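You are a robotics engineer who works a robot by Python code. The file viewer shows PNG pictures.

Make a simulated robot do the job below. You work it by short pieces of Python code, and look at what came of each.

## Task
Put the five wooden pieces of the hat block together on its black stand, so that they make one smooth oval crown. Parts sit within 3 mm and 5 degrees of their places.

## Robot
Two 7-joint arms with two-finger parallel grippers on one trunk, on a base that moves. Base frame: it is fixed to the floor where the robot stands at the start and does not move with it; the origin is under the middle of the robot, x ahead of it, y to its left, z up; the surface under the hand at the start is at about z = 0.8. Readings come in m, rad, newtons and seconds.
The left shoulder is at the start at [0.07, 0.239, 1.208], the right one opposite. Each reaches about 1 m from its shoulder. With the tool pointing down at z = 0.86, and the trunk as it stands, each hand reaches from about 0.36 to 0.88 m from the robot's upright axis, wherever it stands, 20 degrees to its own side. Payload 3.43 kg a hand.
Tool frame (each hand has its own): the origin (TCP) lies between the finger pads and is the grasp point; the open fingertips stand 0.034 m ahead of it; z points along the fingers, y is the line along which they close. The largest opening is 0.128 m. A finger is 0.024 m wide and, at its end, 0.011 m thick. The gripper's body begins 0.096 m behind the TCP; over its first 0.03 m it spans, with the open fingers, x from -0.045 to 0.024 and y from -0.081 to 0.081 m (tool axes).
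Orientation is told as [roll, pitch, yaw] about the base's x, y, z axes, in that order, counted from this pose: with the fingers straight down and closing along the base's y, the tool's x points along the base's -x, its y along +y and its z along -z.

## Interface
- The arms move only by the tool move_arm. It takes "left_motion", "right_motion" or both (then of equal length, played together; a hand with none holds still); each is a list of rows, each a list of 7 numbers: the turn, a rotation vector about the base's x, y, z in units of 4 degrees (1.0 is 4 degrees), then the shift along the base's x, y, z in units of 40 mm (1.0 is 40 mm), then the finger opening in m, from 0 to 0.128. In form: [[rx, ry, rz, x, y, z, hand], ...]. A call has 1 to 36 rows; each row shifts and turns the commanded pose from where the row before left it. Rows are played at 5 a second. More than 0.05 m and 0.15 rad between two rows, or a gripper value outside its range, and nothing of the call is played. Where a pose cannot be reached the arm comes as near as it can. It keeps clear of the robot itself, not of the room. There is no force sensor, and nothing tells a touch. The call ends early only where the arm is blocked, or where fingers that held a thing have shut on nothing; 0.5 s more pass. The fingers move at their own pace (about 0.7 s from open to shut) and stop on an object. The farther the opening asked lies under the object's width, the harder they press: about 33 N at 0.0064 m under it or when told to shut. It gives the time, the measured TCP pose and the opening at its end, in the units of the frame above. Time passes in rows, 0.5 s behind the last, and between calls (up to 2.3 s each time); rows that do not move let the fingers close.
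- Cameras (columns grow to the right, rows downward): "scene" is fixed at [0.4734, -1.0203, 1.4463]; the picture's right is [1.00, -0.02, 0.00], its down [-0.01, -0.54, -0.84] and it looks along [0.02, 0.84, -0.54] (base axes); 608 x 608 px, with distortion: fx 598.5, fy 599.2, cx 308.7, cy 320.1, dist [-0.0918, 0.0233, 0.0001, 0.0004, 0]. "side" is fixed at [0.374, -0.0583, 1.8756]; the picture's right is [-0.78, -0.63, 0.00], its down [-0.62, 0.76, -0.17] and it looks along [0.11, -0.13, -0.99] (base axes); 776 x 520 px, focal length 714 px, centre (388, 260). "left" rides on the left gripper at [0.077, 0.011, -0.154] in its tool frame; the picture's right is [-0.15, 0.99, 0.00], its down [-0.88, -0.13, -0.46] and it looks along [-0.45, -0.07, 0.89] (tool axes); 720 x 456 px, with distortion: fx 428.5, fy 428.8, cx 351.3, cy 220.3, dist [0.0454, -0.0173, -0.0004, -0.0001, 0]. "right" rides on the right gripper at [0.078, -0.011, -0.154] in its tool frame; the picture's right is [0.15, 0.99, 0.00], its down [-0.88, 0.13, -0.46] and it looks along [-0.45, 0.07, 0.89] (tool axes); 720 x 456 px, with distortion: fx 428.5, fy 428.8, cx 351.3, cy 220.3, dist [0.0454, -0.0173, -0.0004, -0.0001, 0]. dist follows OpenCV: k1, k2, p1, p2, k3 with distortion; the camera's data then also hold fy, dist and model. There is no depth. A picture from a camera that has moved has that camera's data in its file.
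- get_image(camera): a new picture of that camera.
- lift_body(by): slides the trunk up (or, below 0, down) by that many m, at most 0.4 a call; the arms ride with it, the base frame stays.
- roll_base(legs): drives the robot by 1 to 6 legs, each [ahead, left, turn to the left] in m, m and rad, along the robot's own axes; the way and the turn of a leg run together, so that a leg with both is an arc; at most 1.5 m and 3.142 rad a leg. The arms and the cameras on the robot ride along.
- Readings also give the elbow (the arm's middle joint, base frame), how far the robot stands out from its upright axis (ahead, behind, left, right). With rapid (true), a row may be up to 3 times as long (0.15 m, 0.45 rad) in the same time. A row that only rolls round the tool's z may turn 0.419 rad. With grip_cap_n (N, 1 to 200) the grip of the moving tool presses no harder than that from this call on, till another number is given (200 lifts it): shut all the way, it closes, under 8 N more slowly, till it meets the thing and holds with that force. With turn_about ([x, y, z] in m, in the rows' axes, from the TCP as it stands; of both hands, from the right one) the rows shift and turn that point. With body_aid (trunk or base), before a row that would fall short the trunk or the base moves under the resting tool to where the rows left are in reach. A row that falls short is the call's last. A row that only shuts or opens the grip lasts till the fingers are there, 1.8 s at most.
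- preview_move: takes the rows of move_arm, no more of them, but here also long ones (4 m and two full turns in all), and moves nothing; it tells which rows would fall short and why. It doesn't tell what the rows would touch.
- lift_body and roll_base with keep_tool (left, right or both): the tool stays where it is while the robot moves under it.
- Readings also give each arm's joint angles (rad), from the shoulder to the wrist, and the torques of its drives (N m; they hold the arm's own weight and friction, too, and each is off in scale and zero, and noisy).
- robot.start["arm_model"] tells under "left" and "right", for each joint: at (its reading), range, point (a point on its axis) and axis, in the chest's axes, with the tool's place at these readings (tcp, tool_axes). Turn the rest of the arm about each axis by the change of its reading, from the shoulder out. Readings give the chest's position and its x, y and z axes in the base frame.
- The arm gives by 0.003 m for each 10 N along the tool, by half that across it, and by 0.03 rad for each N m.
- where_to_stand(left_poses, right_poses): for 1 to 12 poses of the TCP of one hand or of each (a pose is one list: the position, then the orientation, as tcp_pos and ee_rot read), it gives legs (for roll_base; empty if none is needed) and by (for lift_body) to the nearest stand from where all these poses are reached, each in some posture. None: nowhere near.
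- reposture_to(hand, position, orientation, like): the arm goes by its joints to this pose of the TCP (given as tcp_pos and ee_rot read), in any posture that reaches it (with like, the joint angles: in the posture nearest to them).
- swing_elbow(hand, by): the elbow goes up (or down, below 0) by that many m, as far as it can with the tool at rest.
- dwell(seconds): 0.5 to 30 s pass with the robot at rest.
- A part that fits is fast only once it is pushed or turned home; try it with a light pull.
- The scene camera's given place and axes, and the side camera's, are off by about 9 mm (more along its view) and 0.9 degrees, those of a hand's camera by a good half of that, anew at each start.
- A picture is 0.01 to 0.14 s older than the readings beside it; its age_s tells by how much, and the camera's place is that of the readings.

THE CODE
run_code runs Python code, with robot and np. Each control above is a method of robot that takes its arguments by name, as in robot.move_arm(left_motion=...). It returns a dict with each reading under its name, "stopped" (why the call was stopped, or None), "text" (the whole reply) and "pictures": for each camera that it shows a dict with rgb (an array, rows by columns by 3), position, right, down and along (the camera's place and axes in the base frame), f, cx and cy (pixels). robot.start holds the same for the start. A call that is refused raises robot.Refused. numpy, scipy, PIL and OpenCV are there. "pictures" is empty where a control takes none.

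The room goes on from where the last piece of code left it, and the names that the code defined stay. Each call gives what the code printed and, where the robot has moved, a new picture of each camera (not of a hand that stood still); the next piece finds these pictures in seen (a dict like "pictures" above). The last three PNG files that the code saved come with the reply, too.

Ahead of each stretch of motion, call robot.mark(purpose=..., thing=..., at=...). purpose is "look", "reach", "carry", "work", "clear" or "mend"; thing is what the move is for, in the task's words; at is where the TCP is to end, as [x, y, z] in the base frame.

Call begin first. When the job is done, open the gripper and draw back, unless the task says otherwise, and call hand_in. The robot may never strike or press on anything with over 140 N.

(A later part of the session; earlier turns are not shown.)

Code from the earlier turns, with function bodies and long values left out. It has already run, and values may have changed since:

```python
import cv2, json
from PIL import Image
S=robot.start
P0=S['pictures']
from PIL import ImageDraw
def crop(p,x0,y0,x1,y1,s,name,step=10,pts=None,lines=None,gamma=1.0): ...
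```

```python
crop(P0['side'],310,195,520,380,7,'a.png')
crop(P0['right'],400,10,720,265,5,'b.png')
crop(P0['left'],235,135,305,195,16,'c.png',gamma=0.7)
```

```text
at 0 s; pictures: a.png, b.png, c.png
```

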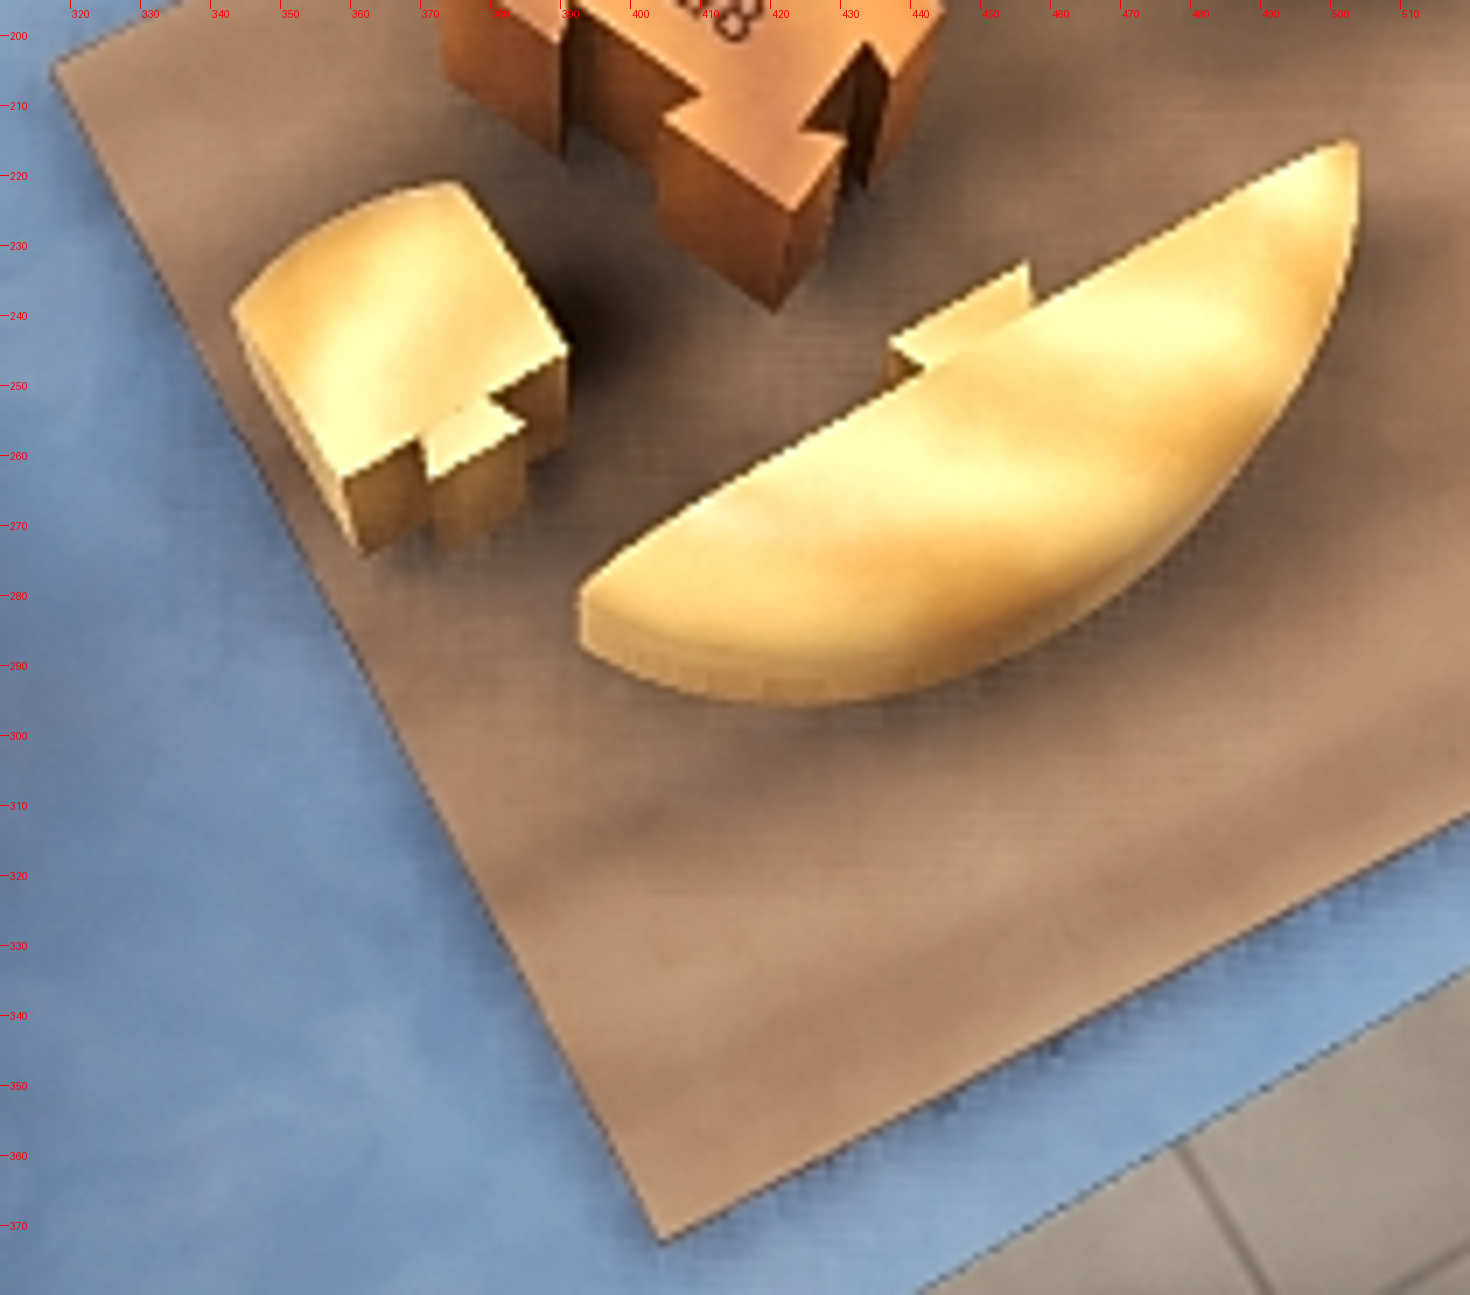

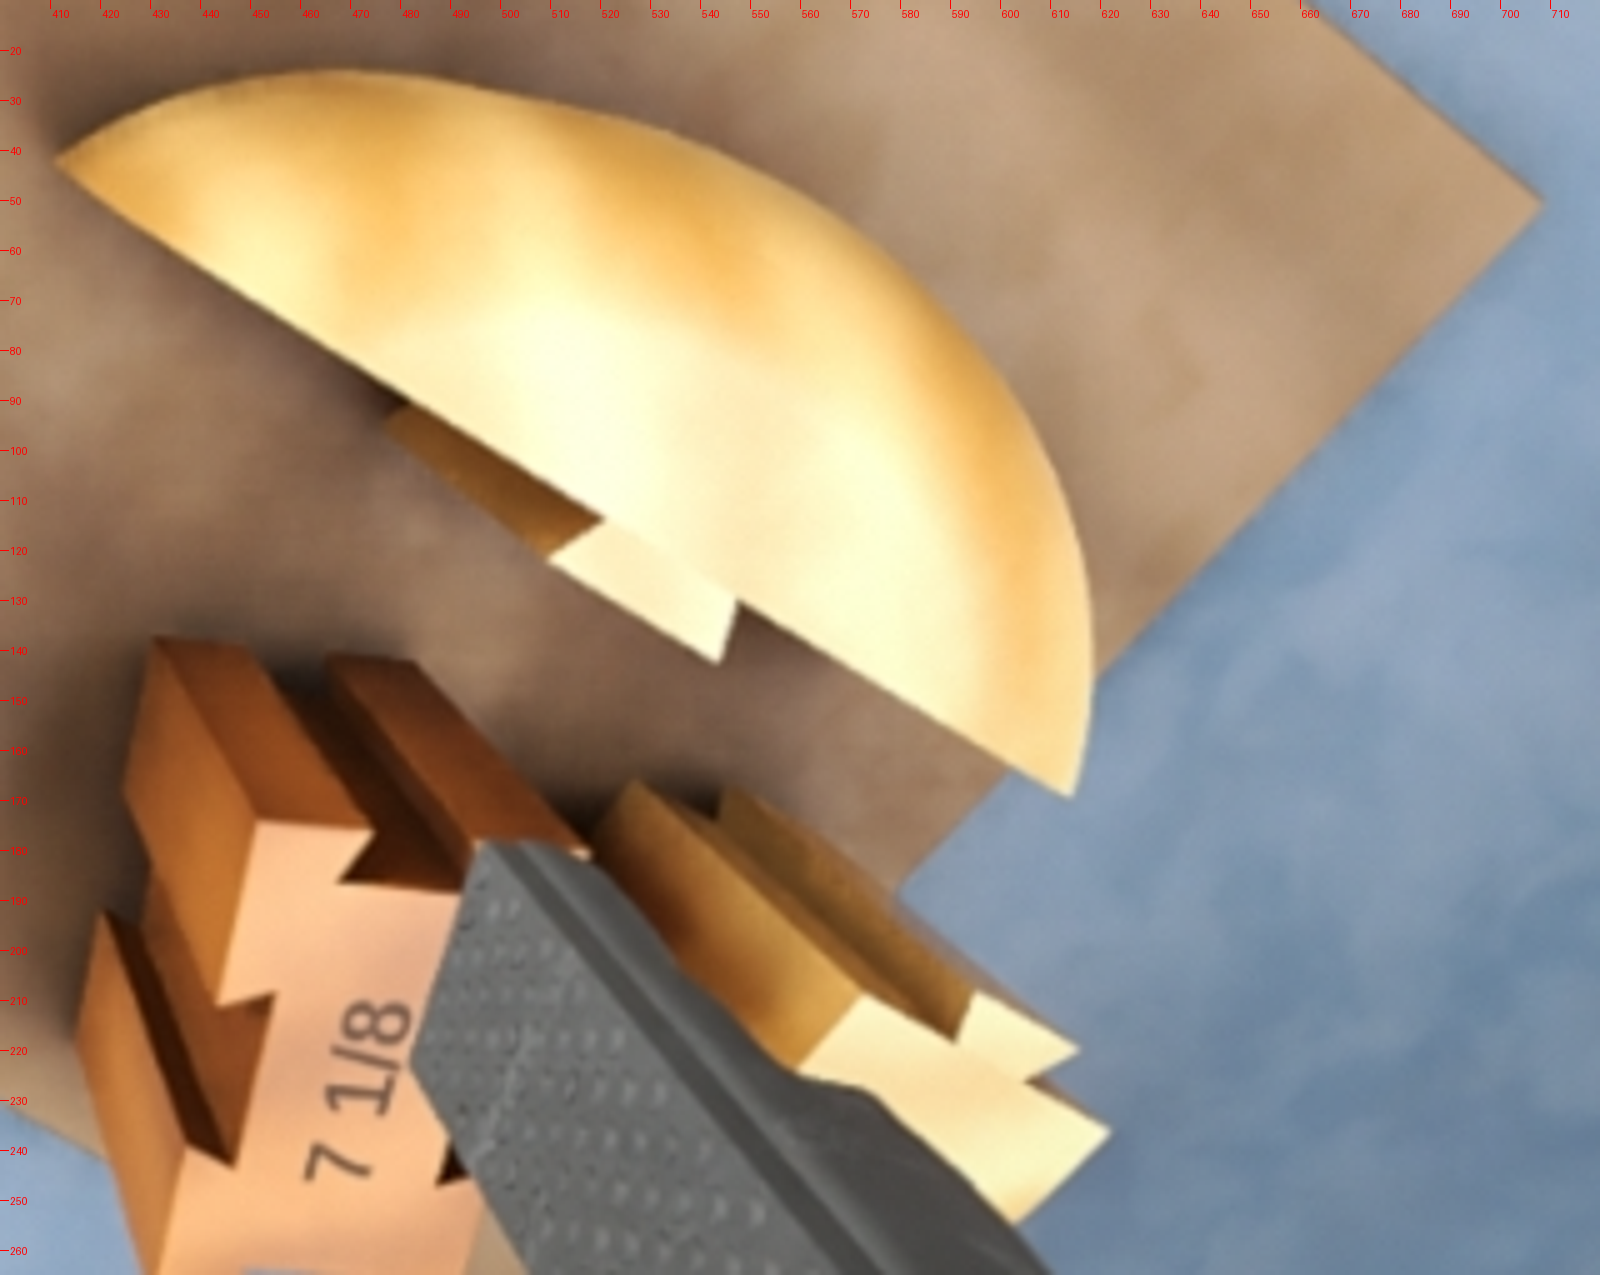

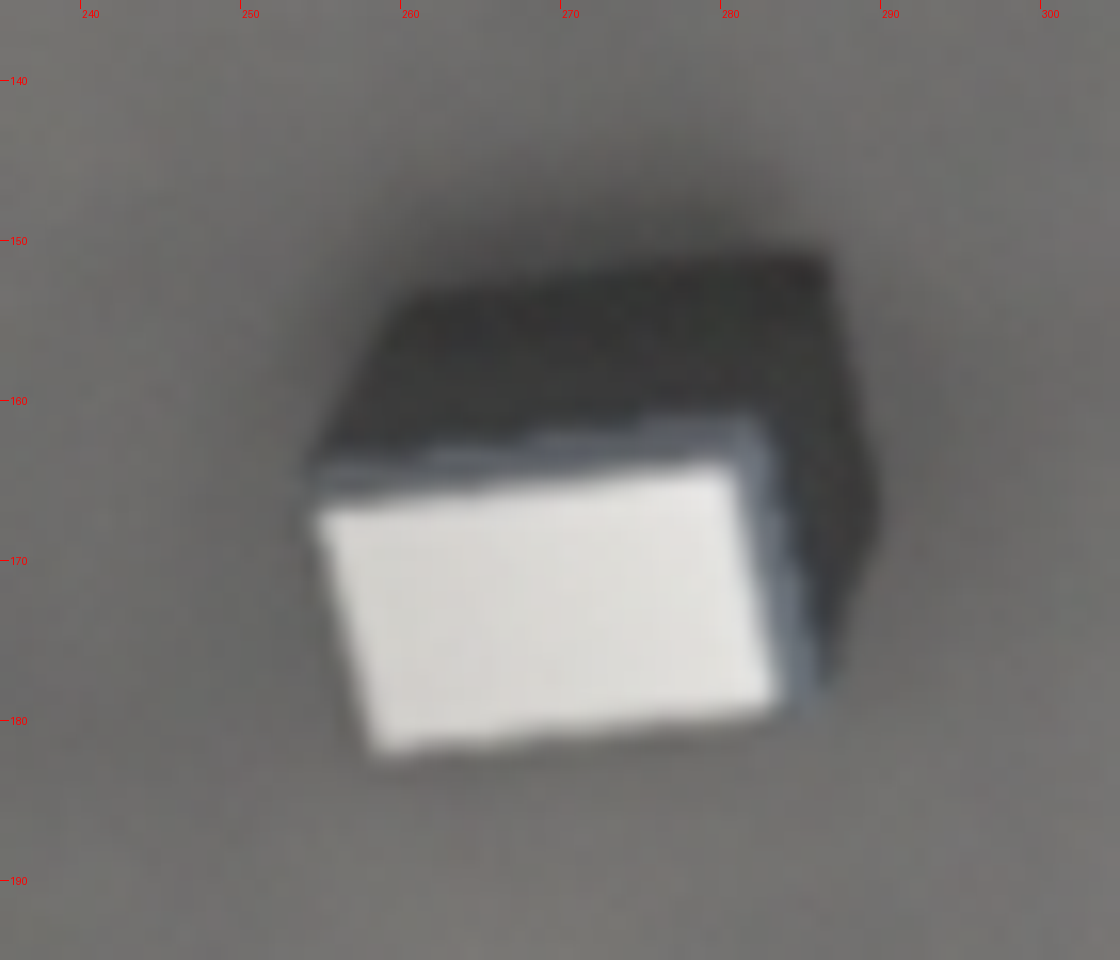

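```python
def multi(items,name,cols=None):
    ims=[]
    for it in items:
        kw=it[6] if len(it)>6 else {}
        crop(*it[:6],'_t.bmp',**kw); ims.append(Image.open('_t.bmp').copy())
    cols=cols or len(ims)
    rows=[ims[i:i+cols] for i in range(0,len(ims),cols)]
    W=max(sum(i.width for i in r) for r in rows); H=sum(max(i.height for i in r) for r in rows)
    o=Image.new('RGB',(W,H)); y=0
    for r in rows:
        x=0
        for i in r: o.paste(i,(x,y)); x+=i.width
        y+=max(i.height for i in r)
    o.save(name)
g={'gamma':0.7}
multi([(P0['right'],170,125,230,205,10,g),(P0['right'],470,165,530,245,10,g),(P0['left'],180,170,240,250,10,g),(P0['left'],475,125,535,205,10,g)],'a.png',2)
multi([(P0['scene'],245,330,305,390,10),(P0['scene'],395,150,455,210,10),(P0['scene'],435,305,475,345,15,g),(P0['side'],168,190,208,230,15,g)],'b.png',2)
multi([(P0['left'],80,10,140,70,10),(P0['scene'],360,355,420,415,10),(P0['scene'],210,325,270,385,10),(P0['side'],455,135,515,195,10)],'c.png',2)
```

```text
at 0 s; pictures: a.png, b.png, c.png
```

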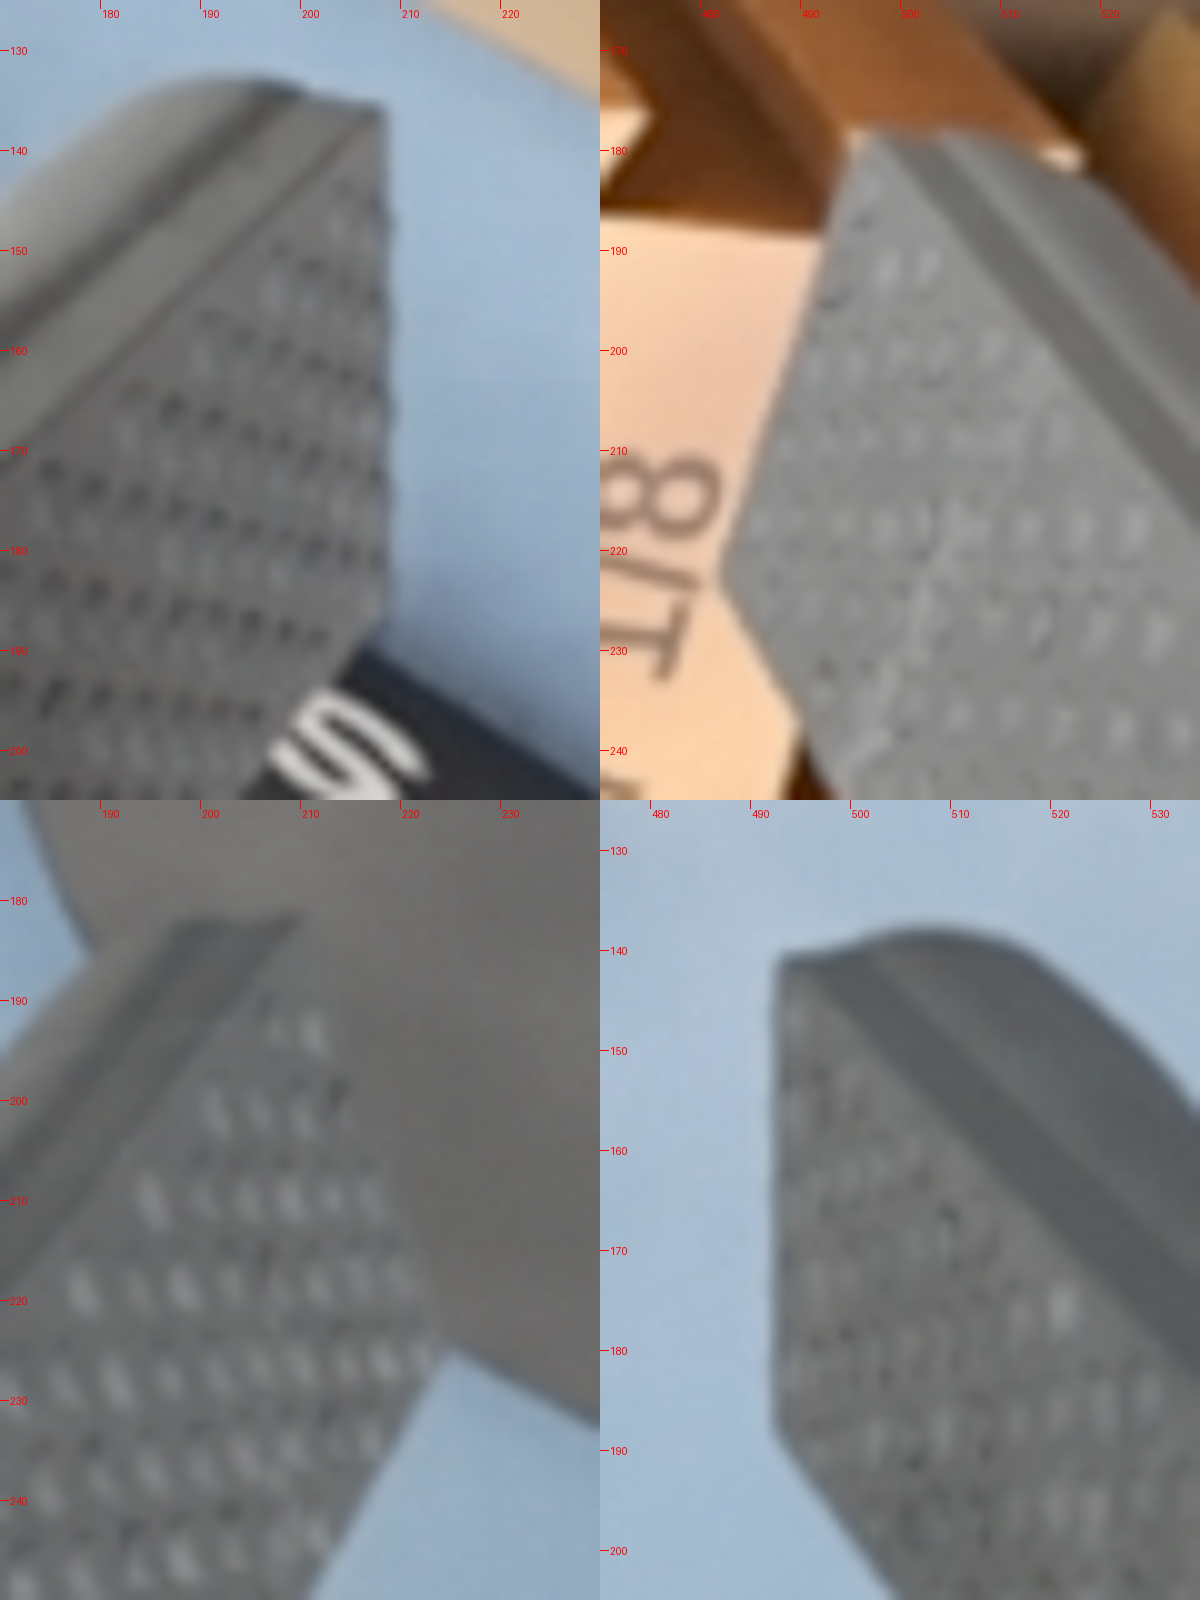

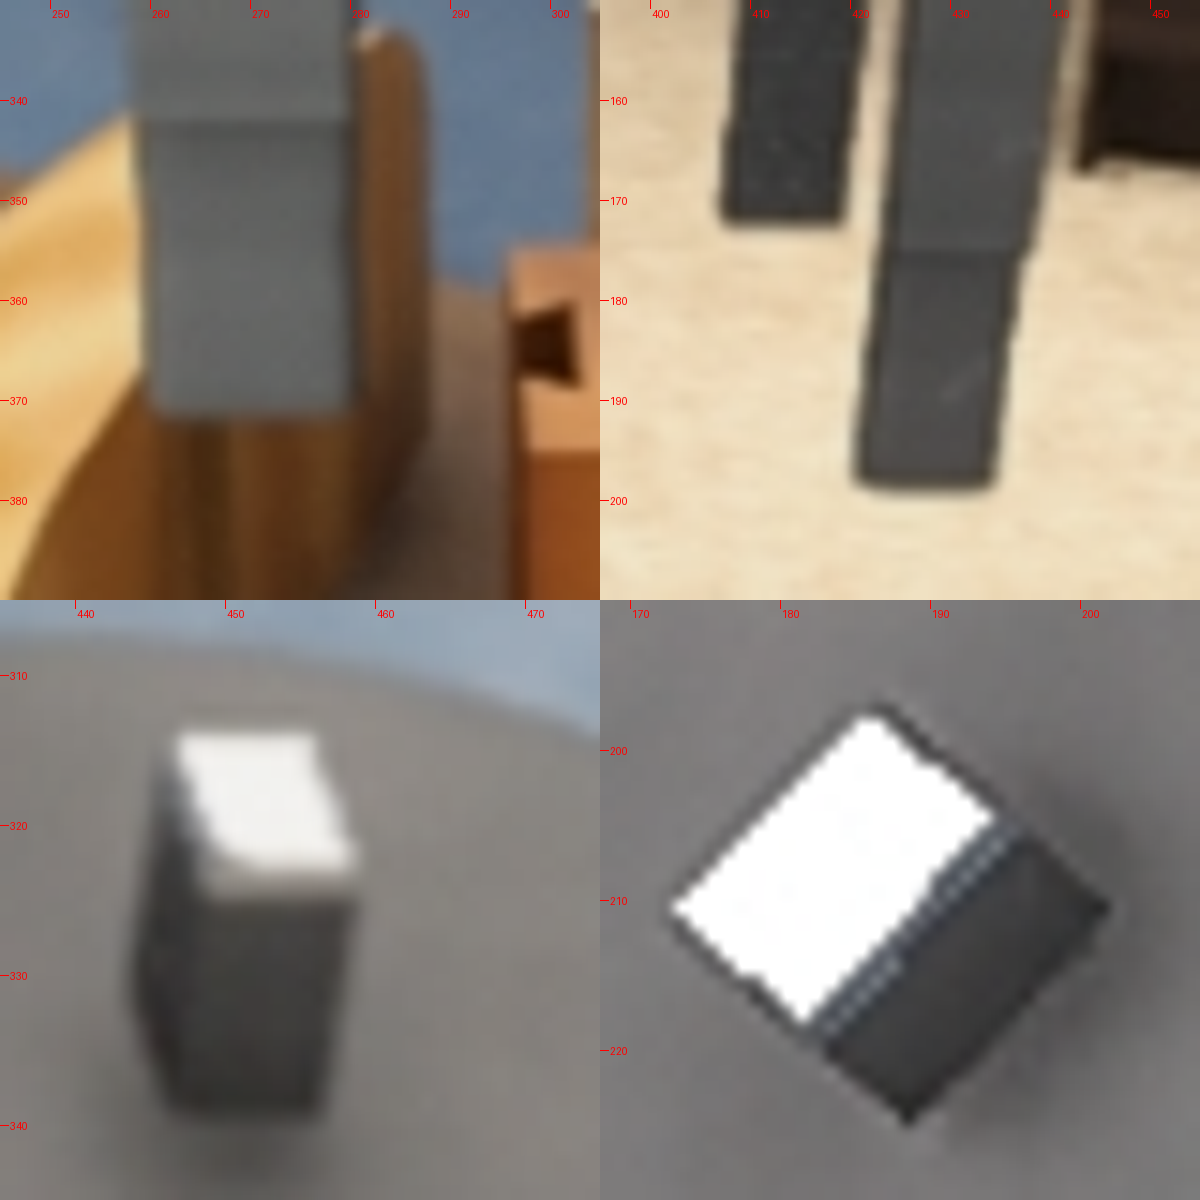

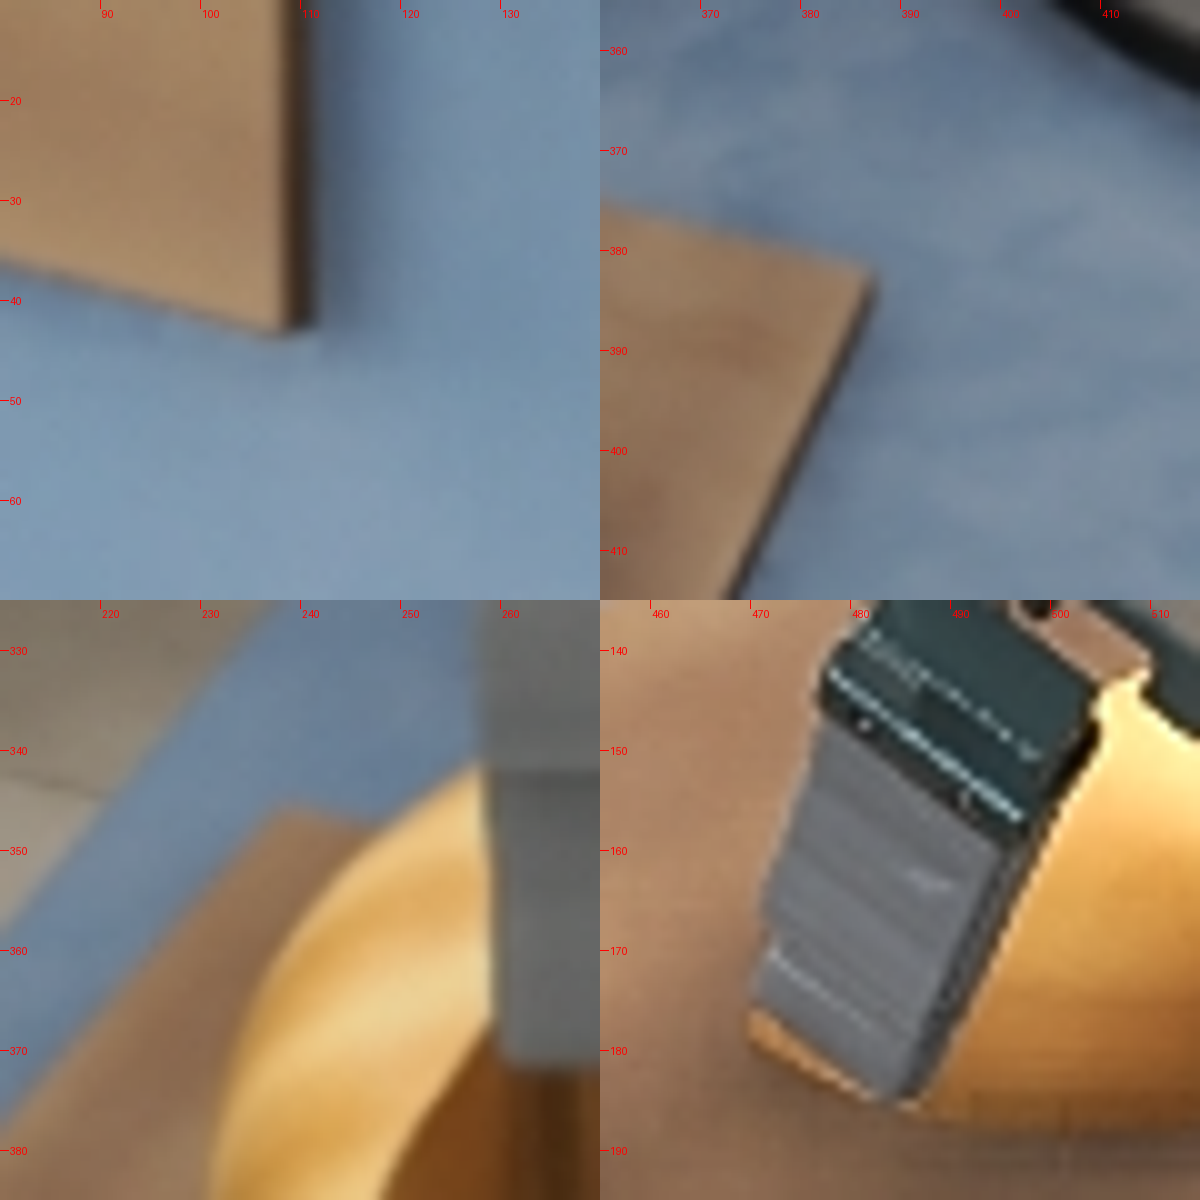

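```python
from scipy.spatial.transform import Rotation as Rot
from scipy.optimize import least_squares
np.set_printoptions(precision=4,suppress=True,linewidth=160)
print(S['right_tcp_pos'],S['right_ee_rot'],S['left_ee_rot'])
R0=np.diag([-1.,1,-1])
def toolR(rpy): return Rot.from_euler('xyz',rpy).as_matrix()@R0
def T(R,p):
    M=np.eye(4); M[:3,:3]=R; M[:3,3]=p; return M
def T6(v): return T(Rot.from_rotvec(v[3:6]).as_matrix(),v[:3])
def Tz(x,y,z,a): 
    c,s=np.cos(a),np.sin(a); return np.array([[c,-s,0,x],[s,c,0,y],[0,0,1,z],[0,0,0,1.]])
def ap(M,p): p=np.asarray(p,float); return p@M[:3,:3].T+M[:3,3]
inv=np.linalg.inv
def camT(p):
    R=np.stack([p['right'],p['down'],p['along']],1); u,_,vt=np.linalg.svd(R); return T(u@vt,p['position'])
def toolT(r,h): return T(toolR(r[h+'_ee_rot']),r[h+'_tcp_pos'])
TC={h:inv(toolT(S,h))@camT(P0[h]) for h in('left','right')}
print(TC)
def projc(p,Xc):
    x=Xc[...,0]/Xc[...,2]; y=Xc[...,1]/Xc[...,2]
    if 'dist' in p:
        k1,k2,p1,p2,k3=p['dist']; r=x*x+y*y; d=1+k1*r+k2*r*r
        x,y=x*d+2*p1*x*y+p2*(r+2*x*x), y*d+p1*(r+2*y*y)+2*p2*x*y
    return np.stack([p['f']*x+p['cx'],p.get('fy',p['f'])*y+p['cy']],-1)
def rayc(p,uv):
    K=np.array([[p['f'],0,p['cx']],[0,p.get('fy',p['f']),p['cy']],[0,0,1]])
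    q=cv2.undistortPoints(np.array(uv,float).reshape(-1,1,2),K,np.array(p.get('dist',np.zeros(5)),float)).reshape(-1,2)
    return np.c_[q,np.ones(len(q))]
def onz0(p,uv,z):
    M=camT(p); d=rayc(p,uv)@M[:3,:3].T; return M[:3,3]+d*((z-M[2,3])/d[:,2])[:,None]
print(onz0(P0['side'],[(408,192),(374,254),(603,201),(450,243),(534,130)],0.89), onz0(P0['side'],[(183,208)],0.85))
for h in('left','right'):
    for sy in(-1,1):
        print(h,sy,projc(P0[h],ap(inv(TC[h]),[[0.012,sy*0.064,0.034],[-0.012,sy*0.064,0.034]])).ravel())
```

```text
[0.4539, -0.3981, 1.0667] [0.002, 0.0, -0.002] [0.0, -0.002, 0.001]
{'left': array([[-0.1457, -0.8817, -0.4487,  0.0757],
       [ 0.9893, -0.1297, -0.0664,  0.0094],
       [ 0.0004, -0.4536,  0.8912, -0.1534],
       [ 0.    ,  0.    ,  0.    ,  1.    ]]), 'right': array([[ 0.1474, -0.8803, -0.451 ,  0.0775],
       [ 0.9891,  0.1317,  0.0662, -0.0107],
       [ 0.0011, -0.4558,  0.8901, -0.1547],
       [ 0.    ,  0.    ,  0.    ,  1.    ]])}
[[ 0.5223 -0.2852  0.89  ]
 [ 0.5028 -0.1853  0.89  ]
 [ 0.2992 -0.45    0.89  ]
 [ 0.43   -0.265   0.89  ]
 [ 0.4391 -0.4724  0.89  ]] [[ 0.7704 -0.0656  0.85  ]]
left -1 [215.4306 178.7699 229.6466 224.0632]
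left 1 [493.7258 139.5478 493.4129 188.9334]
right -1 [213.2351 141.5539 213.2565 190.2582]
right 1 [488.4196 180.8295 474.1655 225.5081]
at 0 s; pictures: none, as the robot has not moved
```

```python
PAR={}  # name -> [value array, prior mean, prior sigma]
def addp(n,v,s):
    v=np.atleast_1d(np.array(v,float)); PAR[n]=[v.copy(),v.copy(),np.broadcast_to(np.array(s,float),v.shape).copy()]
def cur(): return {k:v[0] for k,v in PAR.items()}
d2r=np.pi/180
for c in('scene','side'): addp('cam_'+c,np.zeros(6),[.007,.007,.012,.012,.012,.012])
for c in('left','right'): addp('cam_'+c,np.zeros(6),[.004,.004,.005,.007,.007,.007])
TC['left'][:3,3]=[0.077,0.011,-0.154]; TC['right'][:3,3]=[0.078,-0.011,-0.154]
VIEW={}
def addview(vid,cam,p,sp=0.0005,sr=0.001):
    VIEW[vid]=dict(cam=cam,p=p,T=camT(p))
    if cam in('left','right'): addp('v_'+vid,np.zeros(6),[sp]*3+[sr]*3)
def vtool(q,vid):
    v=VIEW[vid]; return v['T']@inv(TC[v['cam']])@T6(q['v_'+vid])
def vcam(q,vid):
    v=VIEW[vid]; c=v['cam']
    if c in('left','right'): return vtool(q,vid)@TC[c]@T6(q['cam_'+c])
    return v['T']@T6(q['cam_'+c])
def proj(q,vid,X): return projc(VIEW[vid]['p'],ap(inv(vcam(q,vid)),X))
def onz(q,vid,uv,z):
    M=vcam(q,vid); d=rayc(VIEW[vid]['p'],uv)@M[:3,:3].T; return M[:3,3]+d*((z-M[2,3])/d[:,2])[:,None]
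addview('sc0','scene',P0['scene']);addview('si0','side',P0['side']);addview('l0','left',P0['left']);addview('r0','right',P0['right'])
addp('zb',0.805,0.02); addp('H',0.088,0.02)
addp('key',[.044,.025,.012,.016,.0075,.0075,.011,.008],.01) # hl,hw, side mouth, side inner, side depth, end mouth, end inner,end depth
addp('K',[.522,-.285,0.07],1); addp('A',[.439,-.472,-.35],1); addp('B',[.43,-.265,-.38],1); addp('C',[.503,-.185,2.8],1); addp('D',[.299,-.45,-.98],1)
for n in'AB': addp('s'+n,[.012,.016,.0075,.086],.01) # neck, outer, depth, height
for n in'CD': addp('s'+n,[.007,.011,.0075,.085,.025,.025,.085],.01)
addp('P',[.77,-.066,1.75],1); addp('peg',[.014,.009,.85,.015,.010,.812],.02)
addp('bd',[.45,-.35,-.4,.135,.2],1); addp('fin',[.012,.034,0.0],[.0005,.0007,.0005])
def objT(q,n): return Tz(q[n][0],q[n][1],q['zb'][0],q[n][2])
def keypt(q,kind,sx,sy,top=1):
    hl,hw,sm,si,sd,em,ei,ed=q['key']
    x,y={'c':(hl,hw),'sm':(sm,hw),'si':(si,hw-sd),'em':(hl,em),'ei':(hl-ed,ei)}[kind]
    return np.array([sx*x,sy*y,q['H'][0]*top])
def ppt(q,n,kind,sy,top=1):
    s=q['s'+n]
    if kind=='n': return np.array([0,sy*s[0],s[3]*top])
    if kind=='o': return np.array([s[2],sy*s[1],s[3]*top])
    if kind=='c': return np.array([0,s[4] if sy>0 else -s[5],s[6]*top])
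OBS=[]
def ob(vid,f,uv,sig=0.5,tag=''): OBS.append((vid,f,np.array(uv,float),sig,tag))
def cv_(x0,y0,s): return lambda u,v:(x0+u/s,y0+v/s)
def kob(vid,c,L):
    for kind,sx,sy,top,u,v in L: ob(vid,(lambda q,a=(kind,sx,sy,top):ap(objT(q,'K'),keypt(q,*a))),c(u,v),0.5 if top else 0.8,f'K{kind,sx,sy,top}')
def pob(vid,n,c,L):
    for kind,sy,top,u,v in L: ob(vid,(lambda q,n=n,a=(kind,sy,top):ap(objT(q,n),ppt(q,n,*a))),c(u,v),0.5 if top else 0.8,f'{n}{kind,sy,top}')
kob('si0',cv_(335,150,10),[('c',1,-1,1,583,95),('c',-1,-1,1,1104,462),('c',-1,1,1,881,752),('c',1,1,1,366,382),('em',1,-1,1,508,196),('ei',1,-1,1,574,210),('ei',1,1,1,476,336),('em',1,1,1,445,281),('sm',1,-1,1,771,228),('si',1,-1,1,711,258),('si',-1,-1,1,899,393),('sm',-1,-1,1,914,327),('em',-1,-1,1,1026,562),('ei',-1,-1,1,989,508),('ei',-1,1,1,889,638),('em',-1,1,1,958,651),('sm',-1,1,1,696,618),('si',-1,1,1,754,582),('si',1,1,1,563,447),('sm',1,1,1,550,514),('c',-1,1,0,857,900),('c',1,1,0,385,560)])
kob('sc0',cv_(280,310,10),[('c',-1,1,1,158,447),('c',1,1,1,738,427),('c',1,-1,1,781,630),('c',-1,-1,1,180,652),('sm',-1,-1,1,396,645),('sm',1,-1,1,568,638),('si',-1,-1,1,368,609),('si',1,-1,1,586,601),('c',1,-1,0,748,1138)])
kob('r0',cv_(405,130,9),[('c',-1,-1,1,417,396),('c',-1,1,1,1022,450),('c',1,1,1,762,1314),('c',1,-1,1,226,1270),('em',-1,-1,1,631,413),('ei',-1,-1,1,562,511),('em',-1,1,1,808,431),('sm',-1,-1,1,343,733),('si',-1,-1,1,453,705),('si',1,-1,1,378,1026),('sm',1,-1,1,289,984),('em',1,-1,1,412,1288),('ei',1,-1,1,392,1205),('ei',1,1,1,635,1225),('em',1,1,1,573,1299),('si',1,1,1,739,1056),('c',-1,-1,0,232,65),('c',-1,1,0,702,110),('c',1,-1,0,88,795)])
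pob('si0','C',cv_(335,150,10),[('c',1,1,564,947),('c',-1,1,238,1132),('n',1,1,446,1015),('o',1,1,503,1055),('o',-1,1,363,1136),('n',-1,1,350,1073),('c',-1,0,266,1250)])
pob('sc0','C',cv_(280,310,10),[('c',1,1,260,267),('c',-1,1,366,98),('o',1,1,238,210),('o',-1,1,286,136)])
pob('r0','C',cv_(400,10,5),[('c',1,1,865,993),('c',-1,1,1112,1132),('n',1,1,955,1043),('o',1,1,976,990),('o',-1,1,1081,1049),('n',-1,1,1024,1081),('c',1,0,635,778)])
pob('si0','D',cv_(520,95,8),[('c',1,1,520,831),('c',-1,1,817,859),('n',1,1,624,840),('o',1,1,607,791),('o',-1,1,734,802),('n',-1,1,712,850)])
pob('sc0','D',cv_(90,400,6),[('c',1,1,546,190),('c',-1,1,325,282),('o',1,1,499,239),('o',-1,1,412,277),('c',-1,0,389,603)])
pob('si0','A',cv_(520,95,8),[('o',-1,1,172,198),('n',-1,1,178,248)])
pob('sc0','A',cv_(90,400,6),[('o',-1,1,1077,370),('n',-1,1,1046,348),('o',1,1,1144,268),('n',1,1,1100,268)])
pob('r0','A',cv_(125,0,6),[('o',-1,1,585,541),('n',-1,1,649,494),('o',1,1,834,694),('n',1,1,837,613)])
pob('r0','B',cv_(400,10,5),[('o',-1,1,546,560),('n',-1,1,606,519),('o',1,1,719,664),('n',1,1,738,599)])
pob('si0','B',cv_(310,195,7),[('o',1,1,887,341),('n',1,1,925,368),('o',-1,1,1028,260),('n',-1,1,1035,303)])
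def bdpt(q,sx,sy): b=q['bd']; return ap(Tz(b[0],b[1],q['zb'][0],b[2]),[sx*b[3],sy*b[4],0])
for vid,sx,sy,uv in [('si0',1,1,cv_(310,195,7)(50,68)),('si0',-1,1,cv_(310,195,7)(661,1243)),('si0',-1,-1,cv_(520,95,8)(1026,1184)),('sc0',-1,-1,cv_(90,400,6)(38,655)),('sc0',1,-1,cv_(90,400,6)(1220,1102)),('sc0',1,1,(387.5,381.8)),('sc0',-1,1,(238,345.2)),('r0',1,-1,cv_(125,0,6)(77,497)),('r0',-1,1,cv_(400,10,5)(1546,204)),('r0',1,1,cv_(405,130,9)(775,1362)),('l0',1,1,(108.3,43.8))]:
    ob(vid,(lambda q,a=(sx,sy):bdpt(q,*a)),uv,0.5,f'bd{sx,sy}')
def pegpt(q,sx,sy,top):
    g=q['peg']; o=0 if top else 3
    return ap(Tz(q['P'][0],q['P'][1],0,q['P'][2]),[sx*g[o],sy*g[o+1],g[o+2]])
cl=cv_(235,135,16); cs=cv_(435,305,15); ci=cv_(168,190,15)
for vid,sx,sy,top,uv in [('l0',-1,1,1,cl(313,511)),('l0',1,1,1,cl(730,464)),('l0',1,-1,1,cl(782,710)),('l0',-1,-1,1,cl(374,759)),('l0',1,1,0,cl(829,249)),('l0',-1,1,0,cl(410,293)),('l0',1,-1,0,cl(884,515)),
  ('sc0',1,1,1,cs(174,134)),('sc0',1,-1,1,cs(314,134)),('sc0',-1,-1,1,cs(358,265)),('sc0',-1,-1,0,cs(324,520)),('sc0',-1,1,0,cs(168,520)),
  ('si0',-1,-1,1,ci(270,110)),('si0',-1,1,1,ci(398,216)),('si0',1,1,1,ci(203,428)),('si0',1,-1,1,ci(68,310)),('si0',-1,1,0,ci(513,306)),('si0',1,1,0,ci(309,530))]:
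    ob(vid,(lambda q,a=(sx,sy,top):pegpt(q,*a)),uv,0.5,f'peg{sx,sy,top}')
def finpt(q,tv,sx,sy,w=0.128,dy=0): f=q['fin']; return ap(vtool(q,tv),[sx*f[0],sy*(w/2+f[2]+dy),f[1]])
for vid,tv,sx,sy,dy,uv,sg in [('r0','r0',1,-1,0,(208.6,135.5),.7),('r0','r0',-1,-1,0,(209,186),.9),('r0','r0',1,1,0,(495.8,178),.7),('r0','r0',-1,1,0,(481.8,222.8),.7),
   ('l0','l0',1,-1,0,(210.5,181.2),.7),('l0','l0',-1,-1,0,(224.5,225),1),('l0','l0',1,1,0,(492.6,140.3),.7),('l0','l0',-1,1,0,(492,188),.7),
   ('sc0','l0',1,1,0,(406.7,172.5),.7),('sc0','l0',-1,1,0,(419.4,172.8),.7),('sc0','l0',1,-1,0.008,(420,198.8),1),('sc0','l0',-1,-1,0.008,(434.5,199.2),1),
   ('sc0','r0',1,-1,0.008,(259.6,371.8),1.2),('sc0','r0',-1,-1,0.008,(281,372),1.2)]:
    ob(vid,(lambda q,a=(tv,sx,sy,0.128,dy):finpt(q,*a)),uv,sg,f'fin{tv,sx,sy}')
def resid(q):
    Ci={}; r=[]
    for vid,f,uv,sg,tag in OBS:
        if vid not in Ci: Ci[vid]=inv(vcam(q,vid))
        r.append((projc(VIEW[vid]['p'],ap(Ci[vid],f(q)))-uv)/sg)
    return np.concatenate(r)
def solve(rf,names=None,show=True):
    names=names or list(PAR); idx=np.cumsum([0]+[len(PAR[n][0]) for n in names])
    x0=np.concatenate([PAR[n][0] for n in names]); m=np.concatenate([PAR[n][1] for n in names]); s=np.concatenate([PAR[n][2] for n in names])
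    base=cur()
    def F(x):
        q=dict(base); q.update({n:x[idx[i]:idx[i+1]] for i,n in enumerate(names)})
        return np.r_[rf(q),(x-m)/s]
    o=least_squares(F,x0,x_scale='jac',max_nfev=15)
    sd=np.sqrt(np.diag(inv(o.jac.T@o.jac)))
    for i,n in enumerate(names):
        PAR[n][0]=o.x[idx[i]:idx[i+1]]
        if show is True or (show and n in show): print(n,PAR[n][0],'+-',sd[idx[i]:idx[i+1]])
    print('rms',np.sqrt(np.mean(o.fun**2)))
solve(resid)
r=resid(cur()).reshape(-1,2)
for o,e in zip(OBS,r):
    if np.abs(e).max()>1.6: print(o[0],o[4],e*o[3])
```

```text
cam_scene [ 0.0056 -0.0048  0.0022  0.      0.0073 -0.0066] +- [0.0019 0.0021 0.0026 0.0022 0.002  0.0019]
cam_side [-0.0003 -0.0035  0.0015  0.0079 -0.0055  0.0012] +- [0.0028 0.0038 0.0023 0.0037 0.0026 0.0018]
cam_left [ 0.0012 -0.0009  0.0013 -0.0079 -0.0052  0.004 ] +- [0.001  0.0007 0.0012 0.0031 0.0044 0.0021]
cam_right [-0.0005  0.002   0.0056 -0.0009 -0.0004 -0.002 ] +- [0.0005 0.0006 0.001  0.0023 0.0023 0.0016]
v_l0 [ 0.0001 -0.0001 -0.      0.0001 -0.0001  0.0001] +- [0.0005 0.0005 0.0005 0.001  0.001  0.001 ]
v_r0 [-0.      0.0001  0.     -0.     -0.     -0.    ] +- [0.0005 0.0005 0.0005 0.001  0.001  0.001 ]
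zb [0.8072] +- [0.0015]
H [0.0998] +- [0.0006]
key [0.0449 0.0261 0.0127 0.0165 0.009  0.0078 0.0117 0.009 ] +- [0.0002 0.0001 0.0002 0.0002 0.0002 0.0002 0.0002 0.0002]
K [ 0.5312 -0.2869  0.047 ] +- [0.0006 0.0006 0.0027]
A [ 0.4491 -0.4711 -0.4267] +- [0.0007 0.0007 0.0105]
B [ 0.4402 -0.2664 -0.3584] +- [0.0006 0.0007 0.0103]
C [ 0.5111 -0.1888  2.7824] +- [0.0006 0.0008 0.0073]
D [ 0.312  -0.4485 -0.9872] +- [0.0009 0.0009 0.0136]
sA [0.0123 0.0161 0.0087 0.1008] +- [0.0002 0.0002 0.0003 0.0008]
sB [0.0122 0.0161 0.0087 0.0999] +- [0.0002 0.0002 0.0003 0.0009]
sC [0.0074 0.0111 0.0087 0.1    0.0261 0.0258 0.1006] +- [0.0003 0.0003 0.0003 0.0007 0.0005 0.0005 0.0007]
sD [0.0077 0.0105 0.0088 0.1013 0.0254 0.026  0.101 ] +- [0.0005 0.0003 0.0005 0.0008 0.0006 0.0005 0.0008]
P [ 0.7829 -0.072   1.541 ] +- [0.001  0.001  0.0102]
peg [0.0137 0.0087 0.8511 0.0149 0.0097 0.8121] +- [0.0002 0.0002 0.0014 0.0003 0.0003 0.0015]
bd [ 0.4284 -0.3421 -0.4052  0.1444  0.2096] +- [0.0007 0.0008 0.0018 0.0005 0.0007]
fin [0.0117 0.0339 0.0008] +- [0.0001 0.0007 0.0003]
rms 0.4129674188756653
at 0 s; pictures: none, as the robot has not moved
```

```python
q=cur()
def onplane(q,vid,uv,M,axis,val):
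    C=inv(M)@vcam(q,vid); d=rayc(VIEW[vid]['p'],uv)@C[:3,:3].T; return C[:3,3]+d*((val-C[axis,3])/d[:,axis])[:,None]
c=cv_(90,400,6)
print('A face',1000*onplane(q,'sc0',[c(*u) for u in[(887,945),(880,850),(872,760),(872,700),(885,630),(915,555),(970,460),(1150,190),(1205,108),(1230,102),(1248,125),(1250,250),(1248,350)]],objT(q,'A'),0,0))
c=cv_(310,195,7)
print('B bottom',1000*onplane(q,'si0',[c(*u) for u in[(580,642),(660,686),(800,707),(930,688),(1050,635),(1150,558),(1250,455),(1330,320),(1358,200)]],objT(q,'B'),2,0))
c=cv_(520,95,8)
print('D bottom',1000*onplane(q,'si0',[c(*u) for u in[(368,1210),(440,1245),(540,1258),(620,1243),(390,968)]],objT(q,'D'),2,0))
print('A bottom',1000*onplane(q,'si0',[(469.8,179),(486,186),(505,188.3),c(0,732),c(150,680),c(300,568)],objT(q,'A'),2,0))
c=cv_(280,310,10)
print('C side',1000*onplane(q,'sc0',[c(*u) for u in[(260,267),(340,277),(410,305),(470,350),(510,395),(535,435)]],objT(q,'C'),1,0.026))
c=cv_(400,10,5)
print('B tip',1000*onplane(q,'r0',[c(*u) for u in[(52,161),(150,105),(250,77)]],objT(q,'B'),2,0))
c=cv_(165,45,6)
MP=Tz(*q['P'][:2],q['peg'][5],q['P'][2])
X=1000*onplane(q,'l0',[c(*u) for u in[(620,90),(80,580),(1228,660),(700,1180),(1000,240),(250,205),(1080,1030)]],MP,2,0);print(X,np.hypot(X[:,0],X[:,1]))
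```

```text
A face [[  0.     -94.1856   3.6188]
 [  0.     -93.3369  33.7289]
 [  0.     -93.0802  61.5538]
 [  0.     -91.0402  77.3073]
 [  0.     -84.1049  90.2656]
 [  0.     -70.8477  97.9286]
 [  0.     -47.1273 101.2258]
 [  0.      37.9676 101.4625]
 [  0.      67.0474 101.3632]
 [  0.      80.7354  91.9827]
 [  0.      90.9121  76.5925]
 [  0.      92.0277  35.8128]
 [  0.      90.7721   3.4798]]
B bottom [[   0.0406   91.6463    0.    ]
 [ -16.9022   81.6215    0.    ]
 [ -36.0224   57.9596    0.    ]
 [ -46.6065   31.7234    0.    ]
 [ -49.8027    3.4731    0.    ]
 [ -46.3581  -23.8987    0.    ]
 [ -38.0245  -54.4296    0.    ]
 [ -21.3908  -85.1911    0.    ]
 [  -1.7042 -104.6536    0.    ]]
D bottom [[-47.1492  25.3056   0.    ]
 [-52.5804  11.3306   0.    ]
 [-53.2213  -7.6784   0.    ]
 [-48.8184 -22.6368   0.    ]
 [  0.5719  23.7446   0.    ]]
A bottom [[ -1.1682  92.2257   0.    ]
 [-22.3011  75.0067   0.    ]
 [-38.6444  50.453    0.    ]
 [-46.4311  28.3525   0.    ]
 [-50.1749  -2.5562   0.    ]
 [-43.3061 -39.4027   0.    ]]
C side [[  0.1411  26.      99.6598]
 [-13.5051  26.     100.8416]
 [-25.427   26.      98.1454]
 [-35.7237  26.      91.7654]
 [-42.6884  26.      84.5746]
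 [-47.1351  26.      77.7276]]
B tip [[ -0.7004 -92.0786   0.    ]
 [-16.3928 -81.9863   0.    ]
 [-28.3038 -69.3064   0.    ]]
[[  14.5389  103.4091    0.    ]
 [ -99.6329   33.1253    0.    ]
 [ 104.5413   -6.1989    0.    ]
 [ -13.6266 -103.4871    0.    ]
 [  73.5328   72.4447    0.    ]
 [ -51.1437   92.6997    0.    ]
 [  67.7261  -78.6913    0.    ]] [104.4261 104.9952 104.7249 104.3804 103.2245 105.8721 103.8226]
at 0 s; pictures: none, as the robot has not moved
```

```python
CMD={'left':T(toolR([0,0,0]),S['left_tcp_pos']),'right':T(toolR([0,0,0]),S['right_tcp_pos'])}
GR={'left':0.128,'right':0.128}
def ease(t,a=0.25):
    t=np.clip(t,0,1); v=1/(1-a)
    return np.where(t<a,v*t*t/(2*a),np.where(t>1-a,1-v*(1-t)**2/(2*a),v*(t-a/2)))
def curve(pts,rad=0.05):
    pts=[np.array(p,float) for p in pts]; out=[pts[0]]
    rads=np.broadcast_to(rad,(max(len(pts)-2,1),))
    for i in range(1,len(pts)-1):
        a,b,c=pts[i-1:i+2]; la=np.linalg.norm(a-b); lc=np.linalg.norm(c-b)
        p=b+(a-b)/la*min(rads[i-1],la*(0.999 if i==1 else .5)); r=b+(c-b)/lc*min(rads[i-1],lc*(0.999 if i==len(pts)-2 else .5))
        for t in np.linspace(0,1,15): out.append((1-t)**2*p+2*t*(1-t)*b+t*t*r)
    out.append(pts[-1]); out=np.array(out)
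    return out,np.r_[0,np.cumsum(np.linalg.norm(np.diff(out,axis=0),axis=1))]
def plan(h,way,rv=(0,0,0),grip=None,n=None,step=0.042,rad=0.05,rspan=(0,1),gspan=(0,1),start=None):
    M=CMD[h] if start is None else start
    C,s=curve([M[:3,3]]+list(way),rad); rv=np.array(rv,float)
    rmax=0.28 if np.hypot(rv[0],rv[1])<1e-9 else 0.14
    if n is None: n=int(np.ceil(max(s[-1]/step/0.75,np.linalg.norm(rv)/rmax/0.75/(rspan[1]-rspan[0]),2)))
    t=np.arange(n+1)/n; u=ease(t)*s[-1]
    X=np.stack([np.interp(u,s,C[:,k]) for k in range(3)],1)
    f=ease((t-rspan[0])/(rspan[1]-rspan[0]))
    g1=GR[h] if grip is None else grip
    g=GR[h]+(g1-GR[h])*np.clip((t-gspan[0])/(gspan[1]-gspan[0]),0,1)
    return np.c_[np.diff(f)[:,None]*rv/(4*d2r),np.diff(X,axis=0)/0.04,g[1:]]
LOG=[]
def after(M,rows):
    M=M.copy()
    for r in rows:
        M[:3,:3]=Rot.from_rotvec(np.array(r[:3])*4*d2r).as_matrix()@M[:3,:3]; M[:3,3]+=np.array(r[3:6])*0.04
    return M
def rpy(M): return Rot.from_matrix(M[:3,:3]@R0).as_euler('xyz')
def go(right=None,left=None,**kw):
    a={h+'_motion':np.asarray(m).tolist() for h,m in(('right',right),('left',left)) if m is not None}
    r=robot.move_arm(**a,**kw)
    for h,m in(('right',right),('left',left)):
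        if m is None: continue
        CMD[h]=after(CMD[h],m); GR[h]=float(m[-1][6])
        print(h,'cmd',CMD[h][:3,3],rpy(CMD[h]),'read',r[h+'_tcp_pos'],r[h+'_ee_rot'],'w',r[h+'_gripper_width'])
        if h in r['pictures']:
            M=camT(r['pictures'][h])@inv(TC[h]); print('   by camera data',M[:3,3],rpy(M))
        print('   q',r[h+'_joint angles'],'tau',r[h+'_joint torques'])
    print('stopped',r['stopped'],'clock',r['clock'],list(r['pictures']))
    if r['stopped']: print(r['text'])
    LOG.append((r,{k:v.copy() for k,v in CMD.items()}))
    return r
def rv_to(h,R): return Rot.from_matrix(R@CMD[h][:3,:3].T).as_rotvec()
tgt=np.array([0.783,-0.072,0.90])
def lookpose(cam,roll,uv):
    d=tgt-cam; d/=np.linalg.norm(d); rt=np.cross(d,[0,0,1]); rt/=np.linalg.norm(rt)
    Rc=Rot.from_rotvec(d*roll).as_matrix()@np.stack([rt,np.cross(d,rt),d],1)
    rr=rayc(P0['left'],[uv])[0]; rr/=np.linalg.norm(rr)
    Rc=Rc@Rot.align_vectors([[0,0,1]],[rr])[0].as_matrix()
    return T(Rc,cam)@inv(TC['left'])
for roll in(-60,-30,0,30,60):
    M=lookpose(np.array([0.775,0.28,1.08]),roll*d2r,(351,170))
    rv=rv_to('left',M[:3,:3]); w=ap(M,[0,0,-0.236])
    print(roll,M[:3,3],np.linalg.norm(rv)/d2r,'wrist',w,np.linalg.norm(w-[.07,.239,1.208]),'tips',ap(M,[[0,.07,.034],[0,-.07,.034]]).ravel())
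    print(robot.preview_move(left_motion=plan('left',[M[:3,3]],rv).tolist())['text'])
```

```text
-60 [0.7612 0.1313 0.9937] 172.9239341706188 wrist [0.6855 0.3454 1.0578] 0.6424837805106046 tips [0.7463 0.0736 1.0437 0.7978 0.1273 0.9251]
every row is in reach
-30 [0.7681 0.1348 0.9871] 147.28083569231435 wrist [0.7222 0.3632 1.0247] 0.6887332150801826 tips [0.7199 0.0843 1.0216 0.8295 0.1194 0.9419]
every row is in reach
0 [0.7777 0.1363 0.9846] 122.31242253648071 wrist [0.7727 0.3706 1.0125] 0.7411445139058358 tips [0.7093 0.0998 0.9907 0.8477 0.1053 0.9704]
every row is in reach
30 [0.7876 0.1355 0.9867] 98.8707209694356 wrist [0.8235 0.3656 1.0244] 0.7858308176229634 tips [0.7174 0.116  0.9594 0.8475 0.0886 1.003 ]
left hand would fall short: row 12, 13, 14, 15 (row 12: the arm is stretched; short by 0.008 m and 0.07 rad; the last pose is in reach with the trunk moved by -0.1 m; with body_aid the robot looks for a place from which the rows are in reach)
60 [0.795  0.1324 0.9929] 78.59451881328687 wrist [0.8611 0.3496 1.0574] 0.8128804401281188 tips [0.742  0.1285 0.9361 0.8291 0.0738 1.0311]
left hand would fall short: row 10, 11, 12, 13 (row 10: the arm is stretched; short by 0.017 m and 0.122 rad; no clear posture reaches the last pose from here; it does with the base 0.1 m ahead and 0.0 to the left; it does with the tool turned by [0.332, -0.209, 0.349] rad about the base axes; with body_aid the robot looks for a place from which the rows are in reach)
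at 0 s; pictures: scene, side
```

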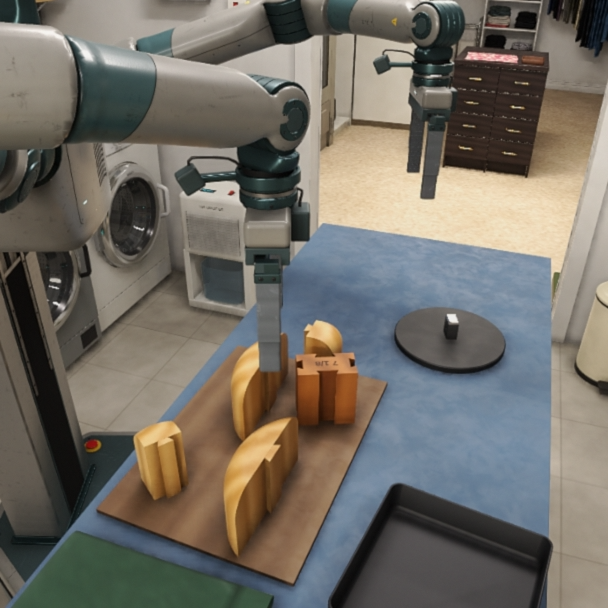

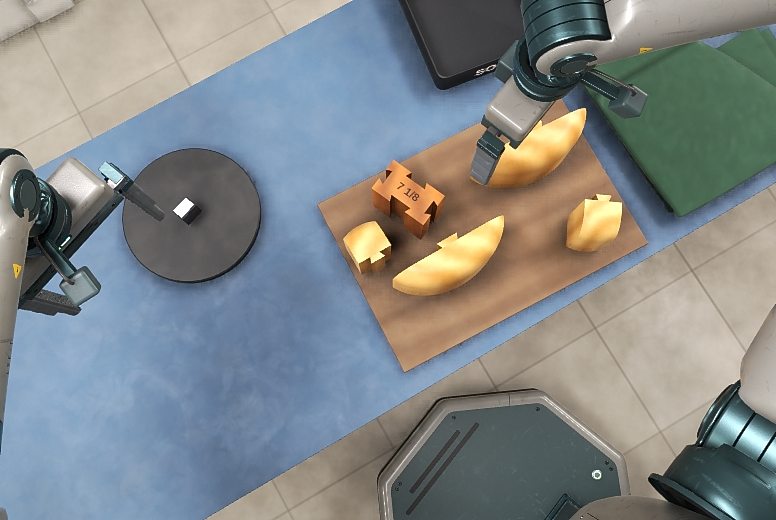

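```python
q=cur()
def longrows(L):
    p=CMD['right'][:3,3].copy(); y=YAW; rows=[]
    for X,yw in L:
        rows.append([0,0,(yw-y)/4,*((np.array(X)-p)/0.04),0.1]); p=np.array(X); y=yw
    return rows
YAW=0
L=[((.531,-.287,.98),-87.3),((.531,-.287,.9),-87.3),((.531,-.287,1.02),-87.3),((.783,-.072,1.02),-1.7),((.783,-.072,.9),-1.7),((.783,-.072,.98),-1.7),((.534,-.197,.98),-20.6),((.534,-.197,.9),-20.6),((.534,-.197,1.02),-20.6),((.781,-.142,1.02),-91.7),((.781,-.142,.9),-91.7),((.781,-.142,.98),-91.7),((.3,-.43,.98),-236.6),((.3,-.43,.9),-236.6),((.3,-.43,1.02),-236.6),((.785,0,1.02),-271.7),((.785,0,.9),-271.7),((.785,0,.98),-271.7),((.42,-.26,.98),-290.5),((.42,-.26,.92),-290.5)]
print(robot.preview_move(right_motion=longrows(L))['text'])
```

```text
right hand would fall short: row 4, 5, 6, 7, 8, 10, 11, 12, 13, 14, 15, 16, 17, 18, 19, 20 (row 4: joint 1, 2 at its end (1 is at the shoulder); short by 0.199 m and 0.908 rad; another posture of the arm reaches the last pose; with body_aid the robot looks for a place from which the rows are in reach)
at 0 s; pictures: scene, side
```

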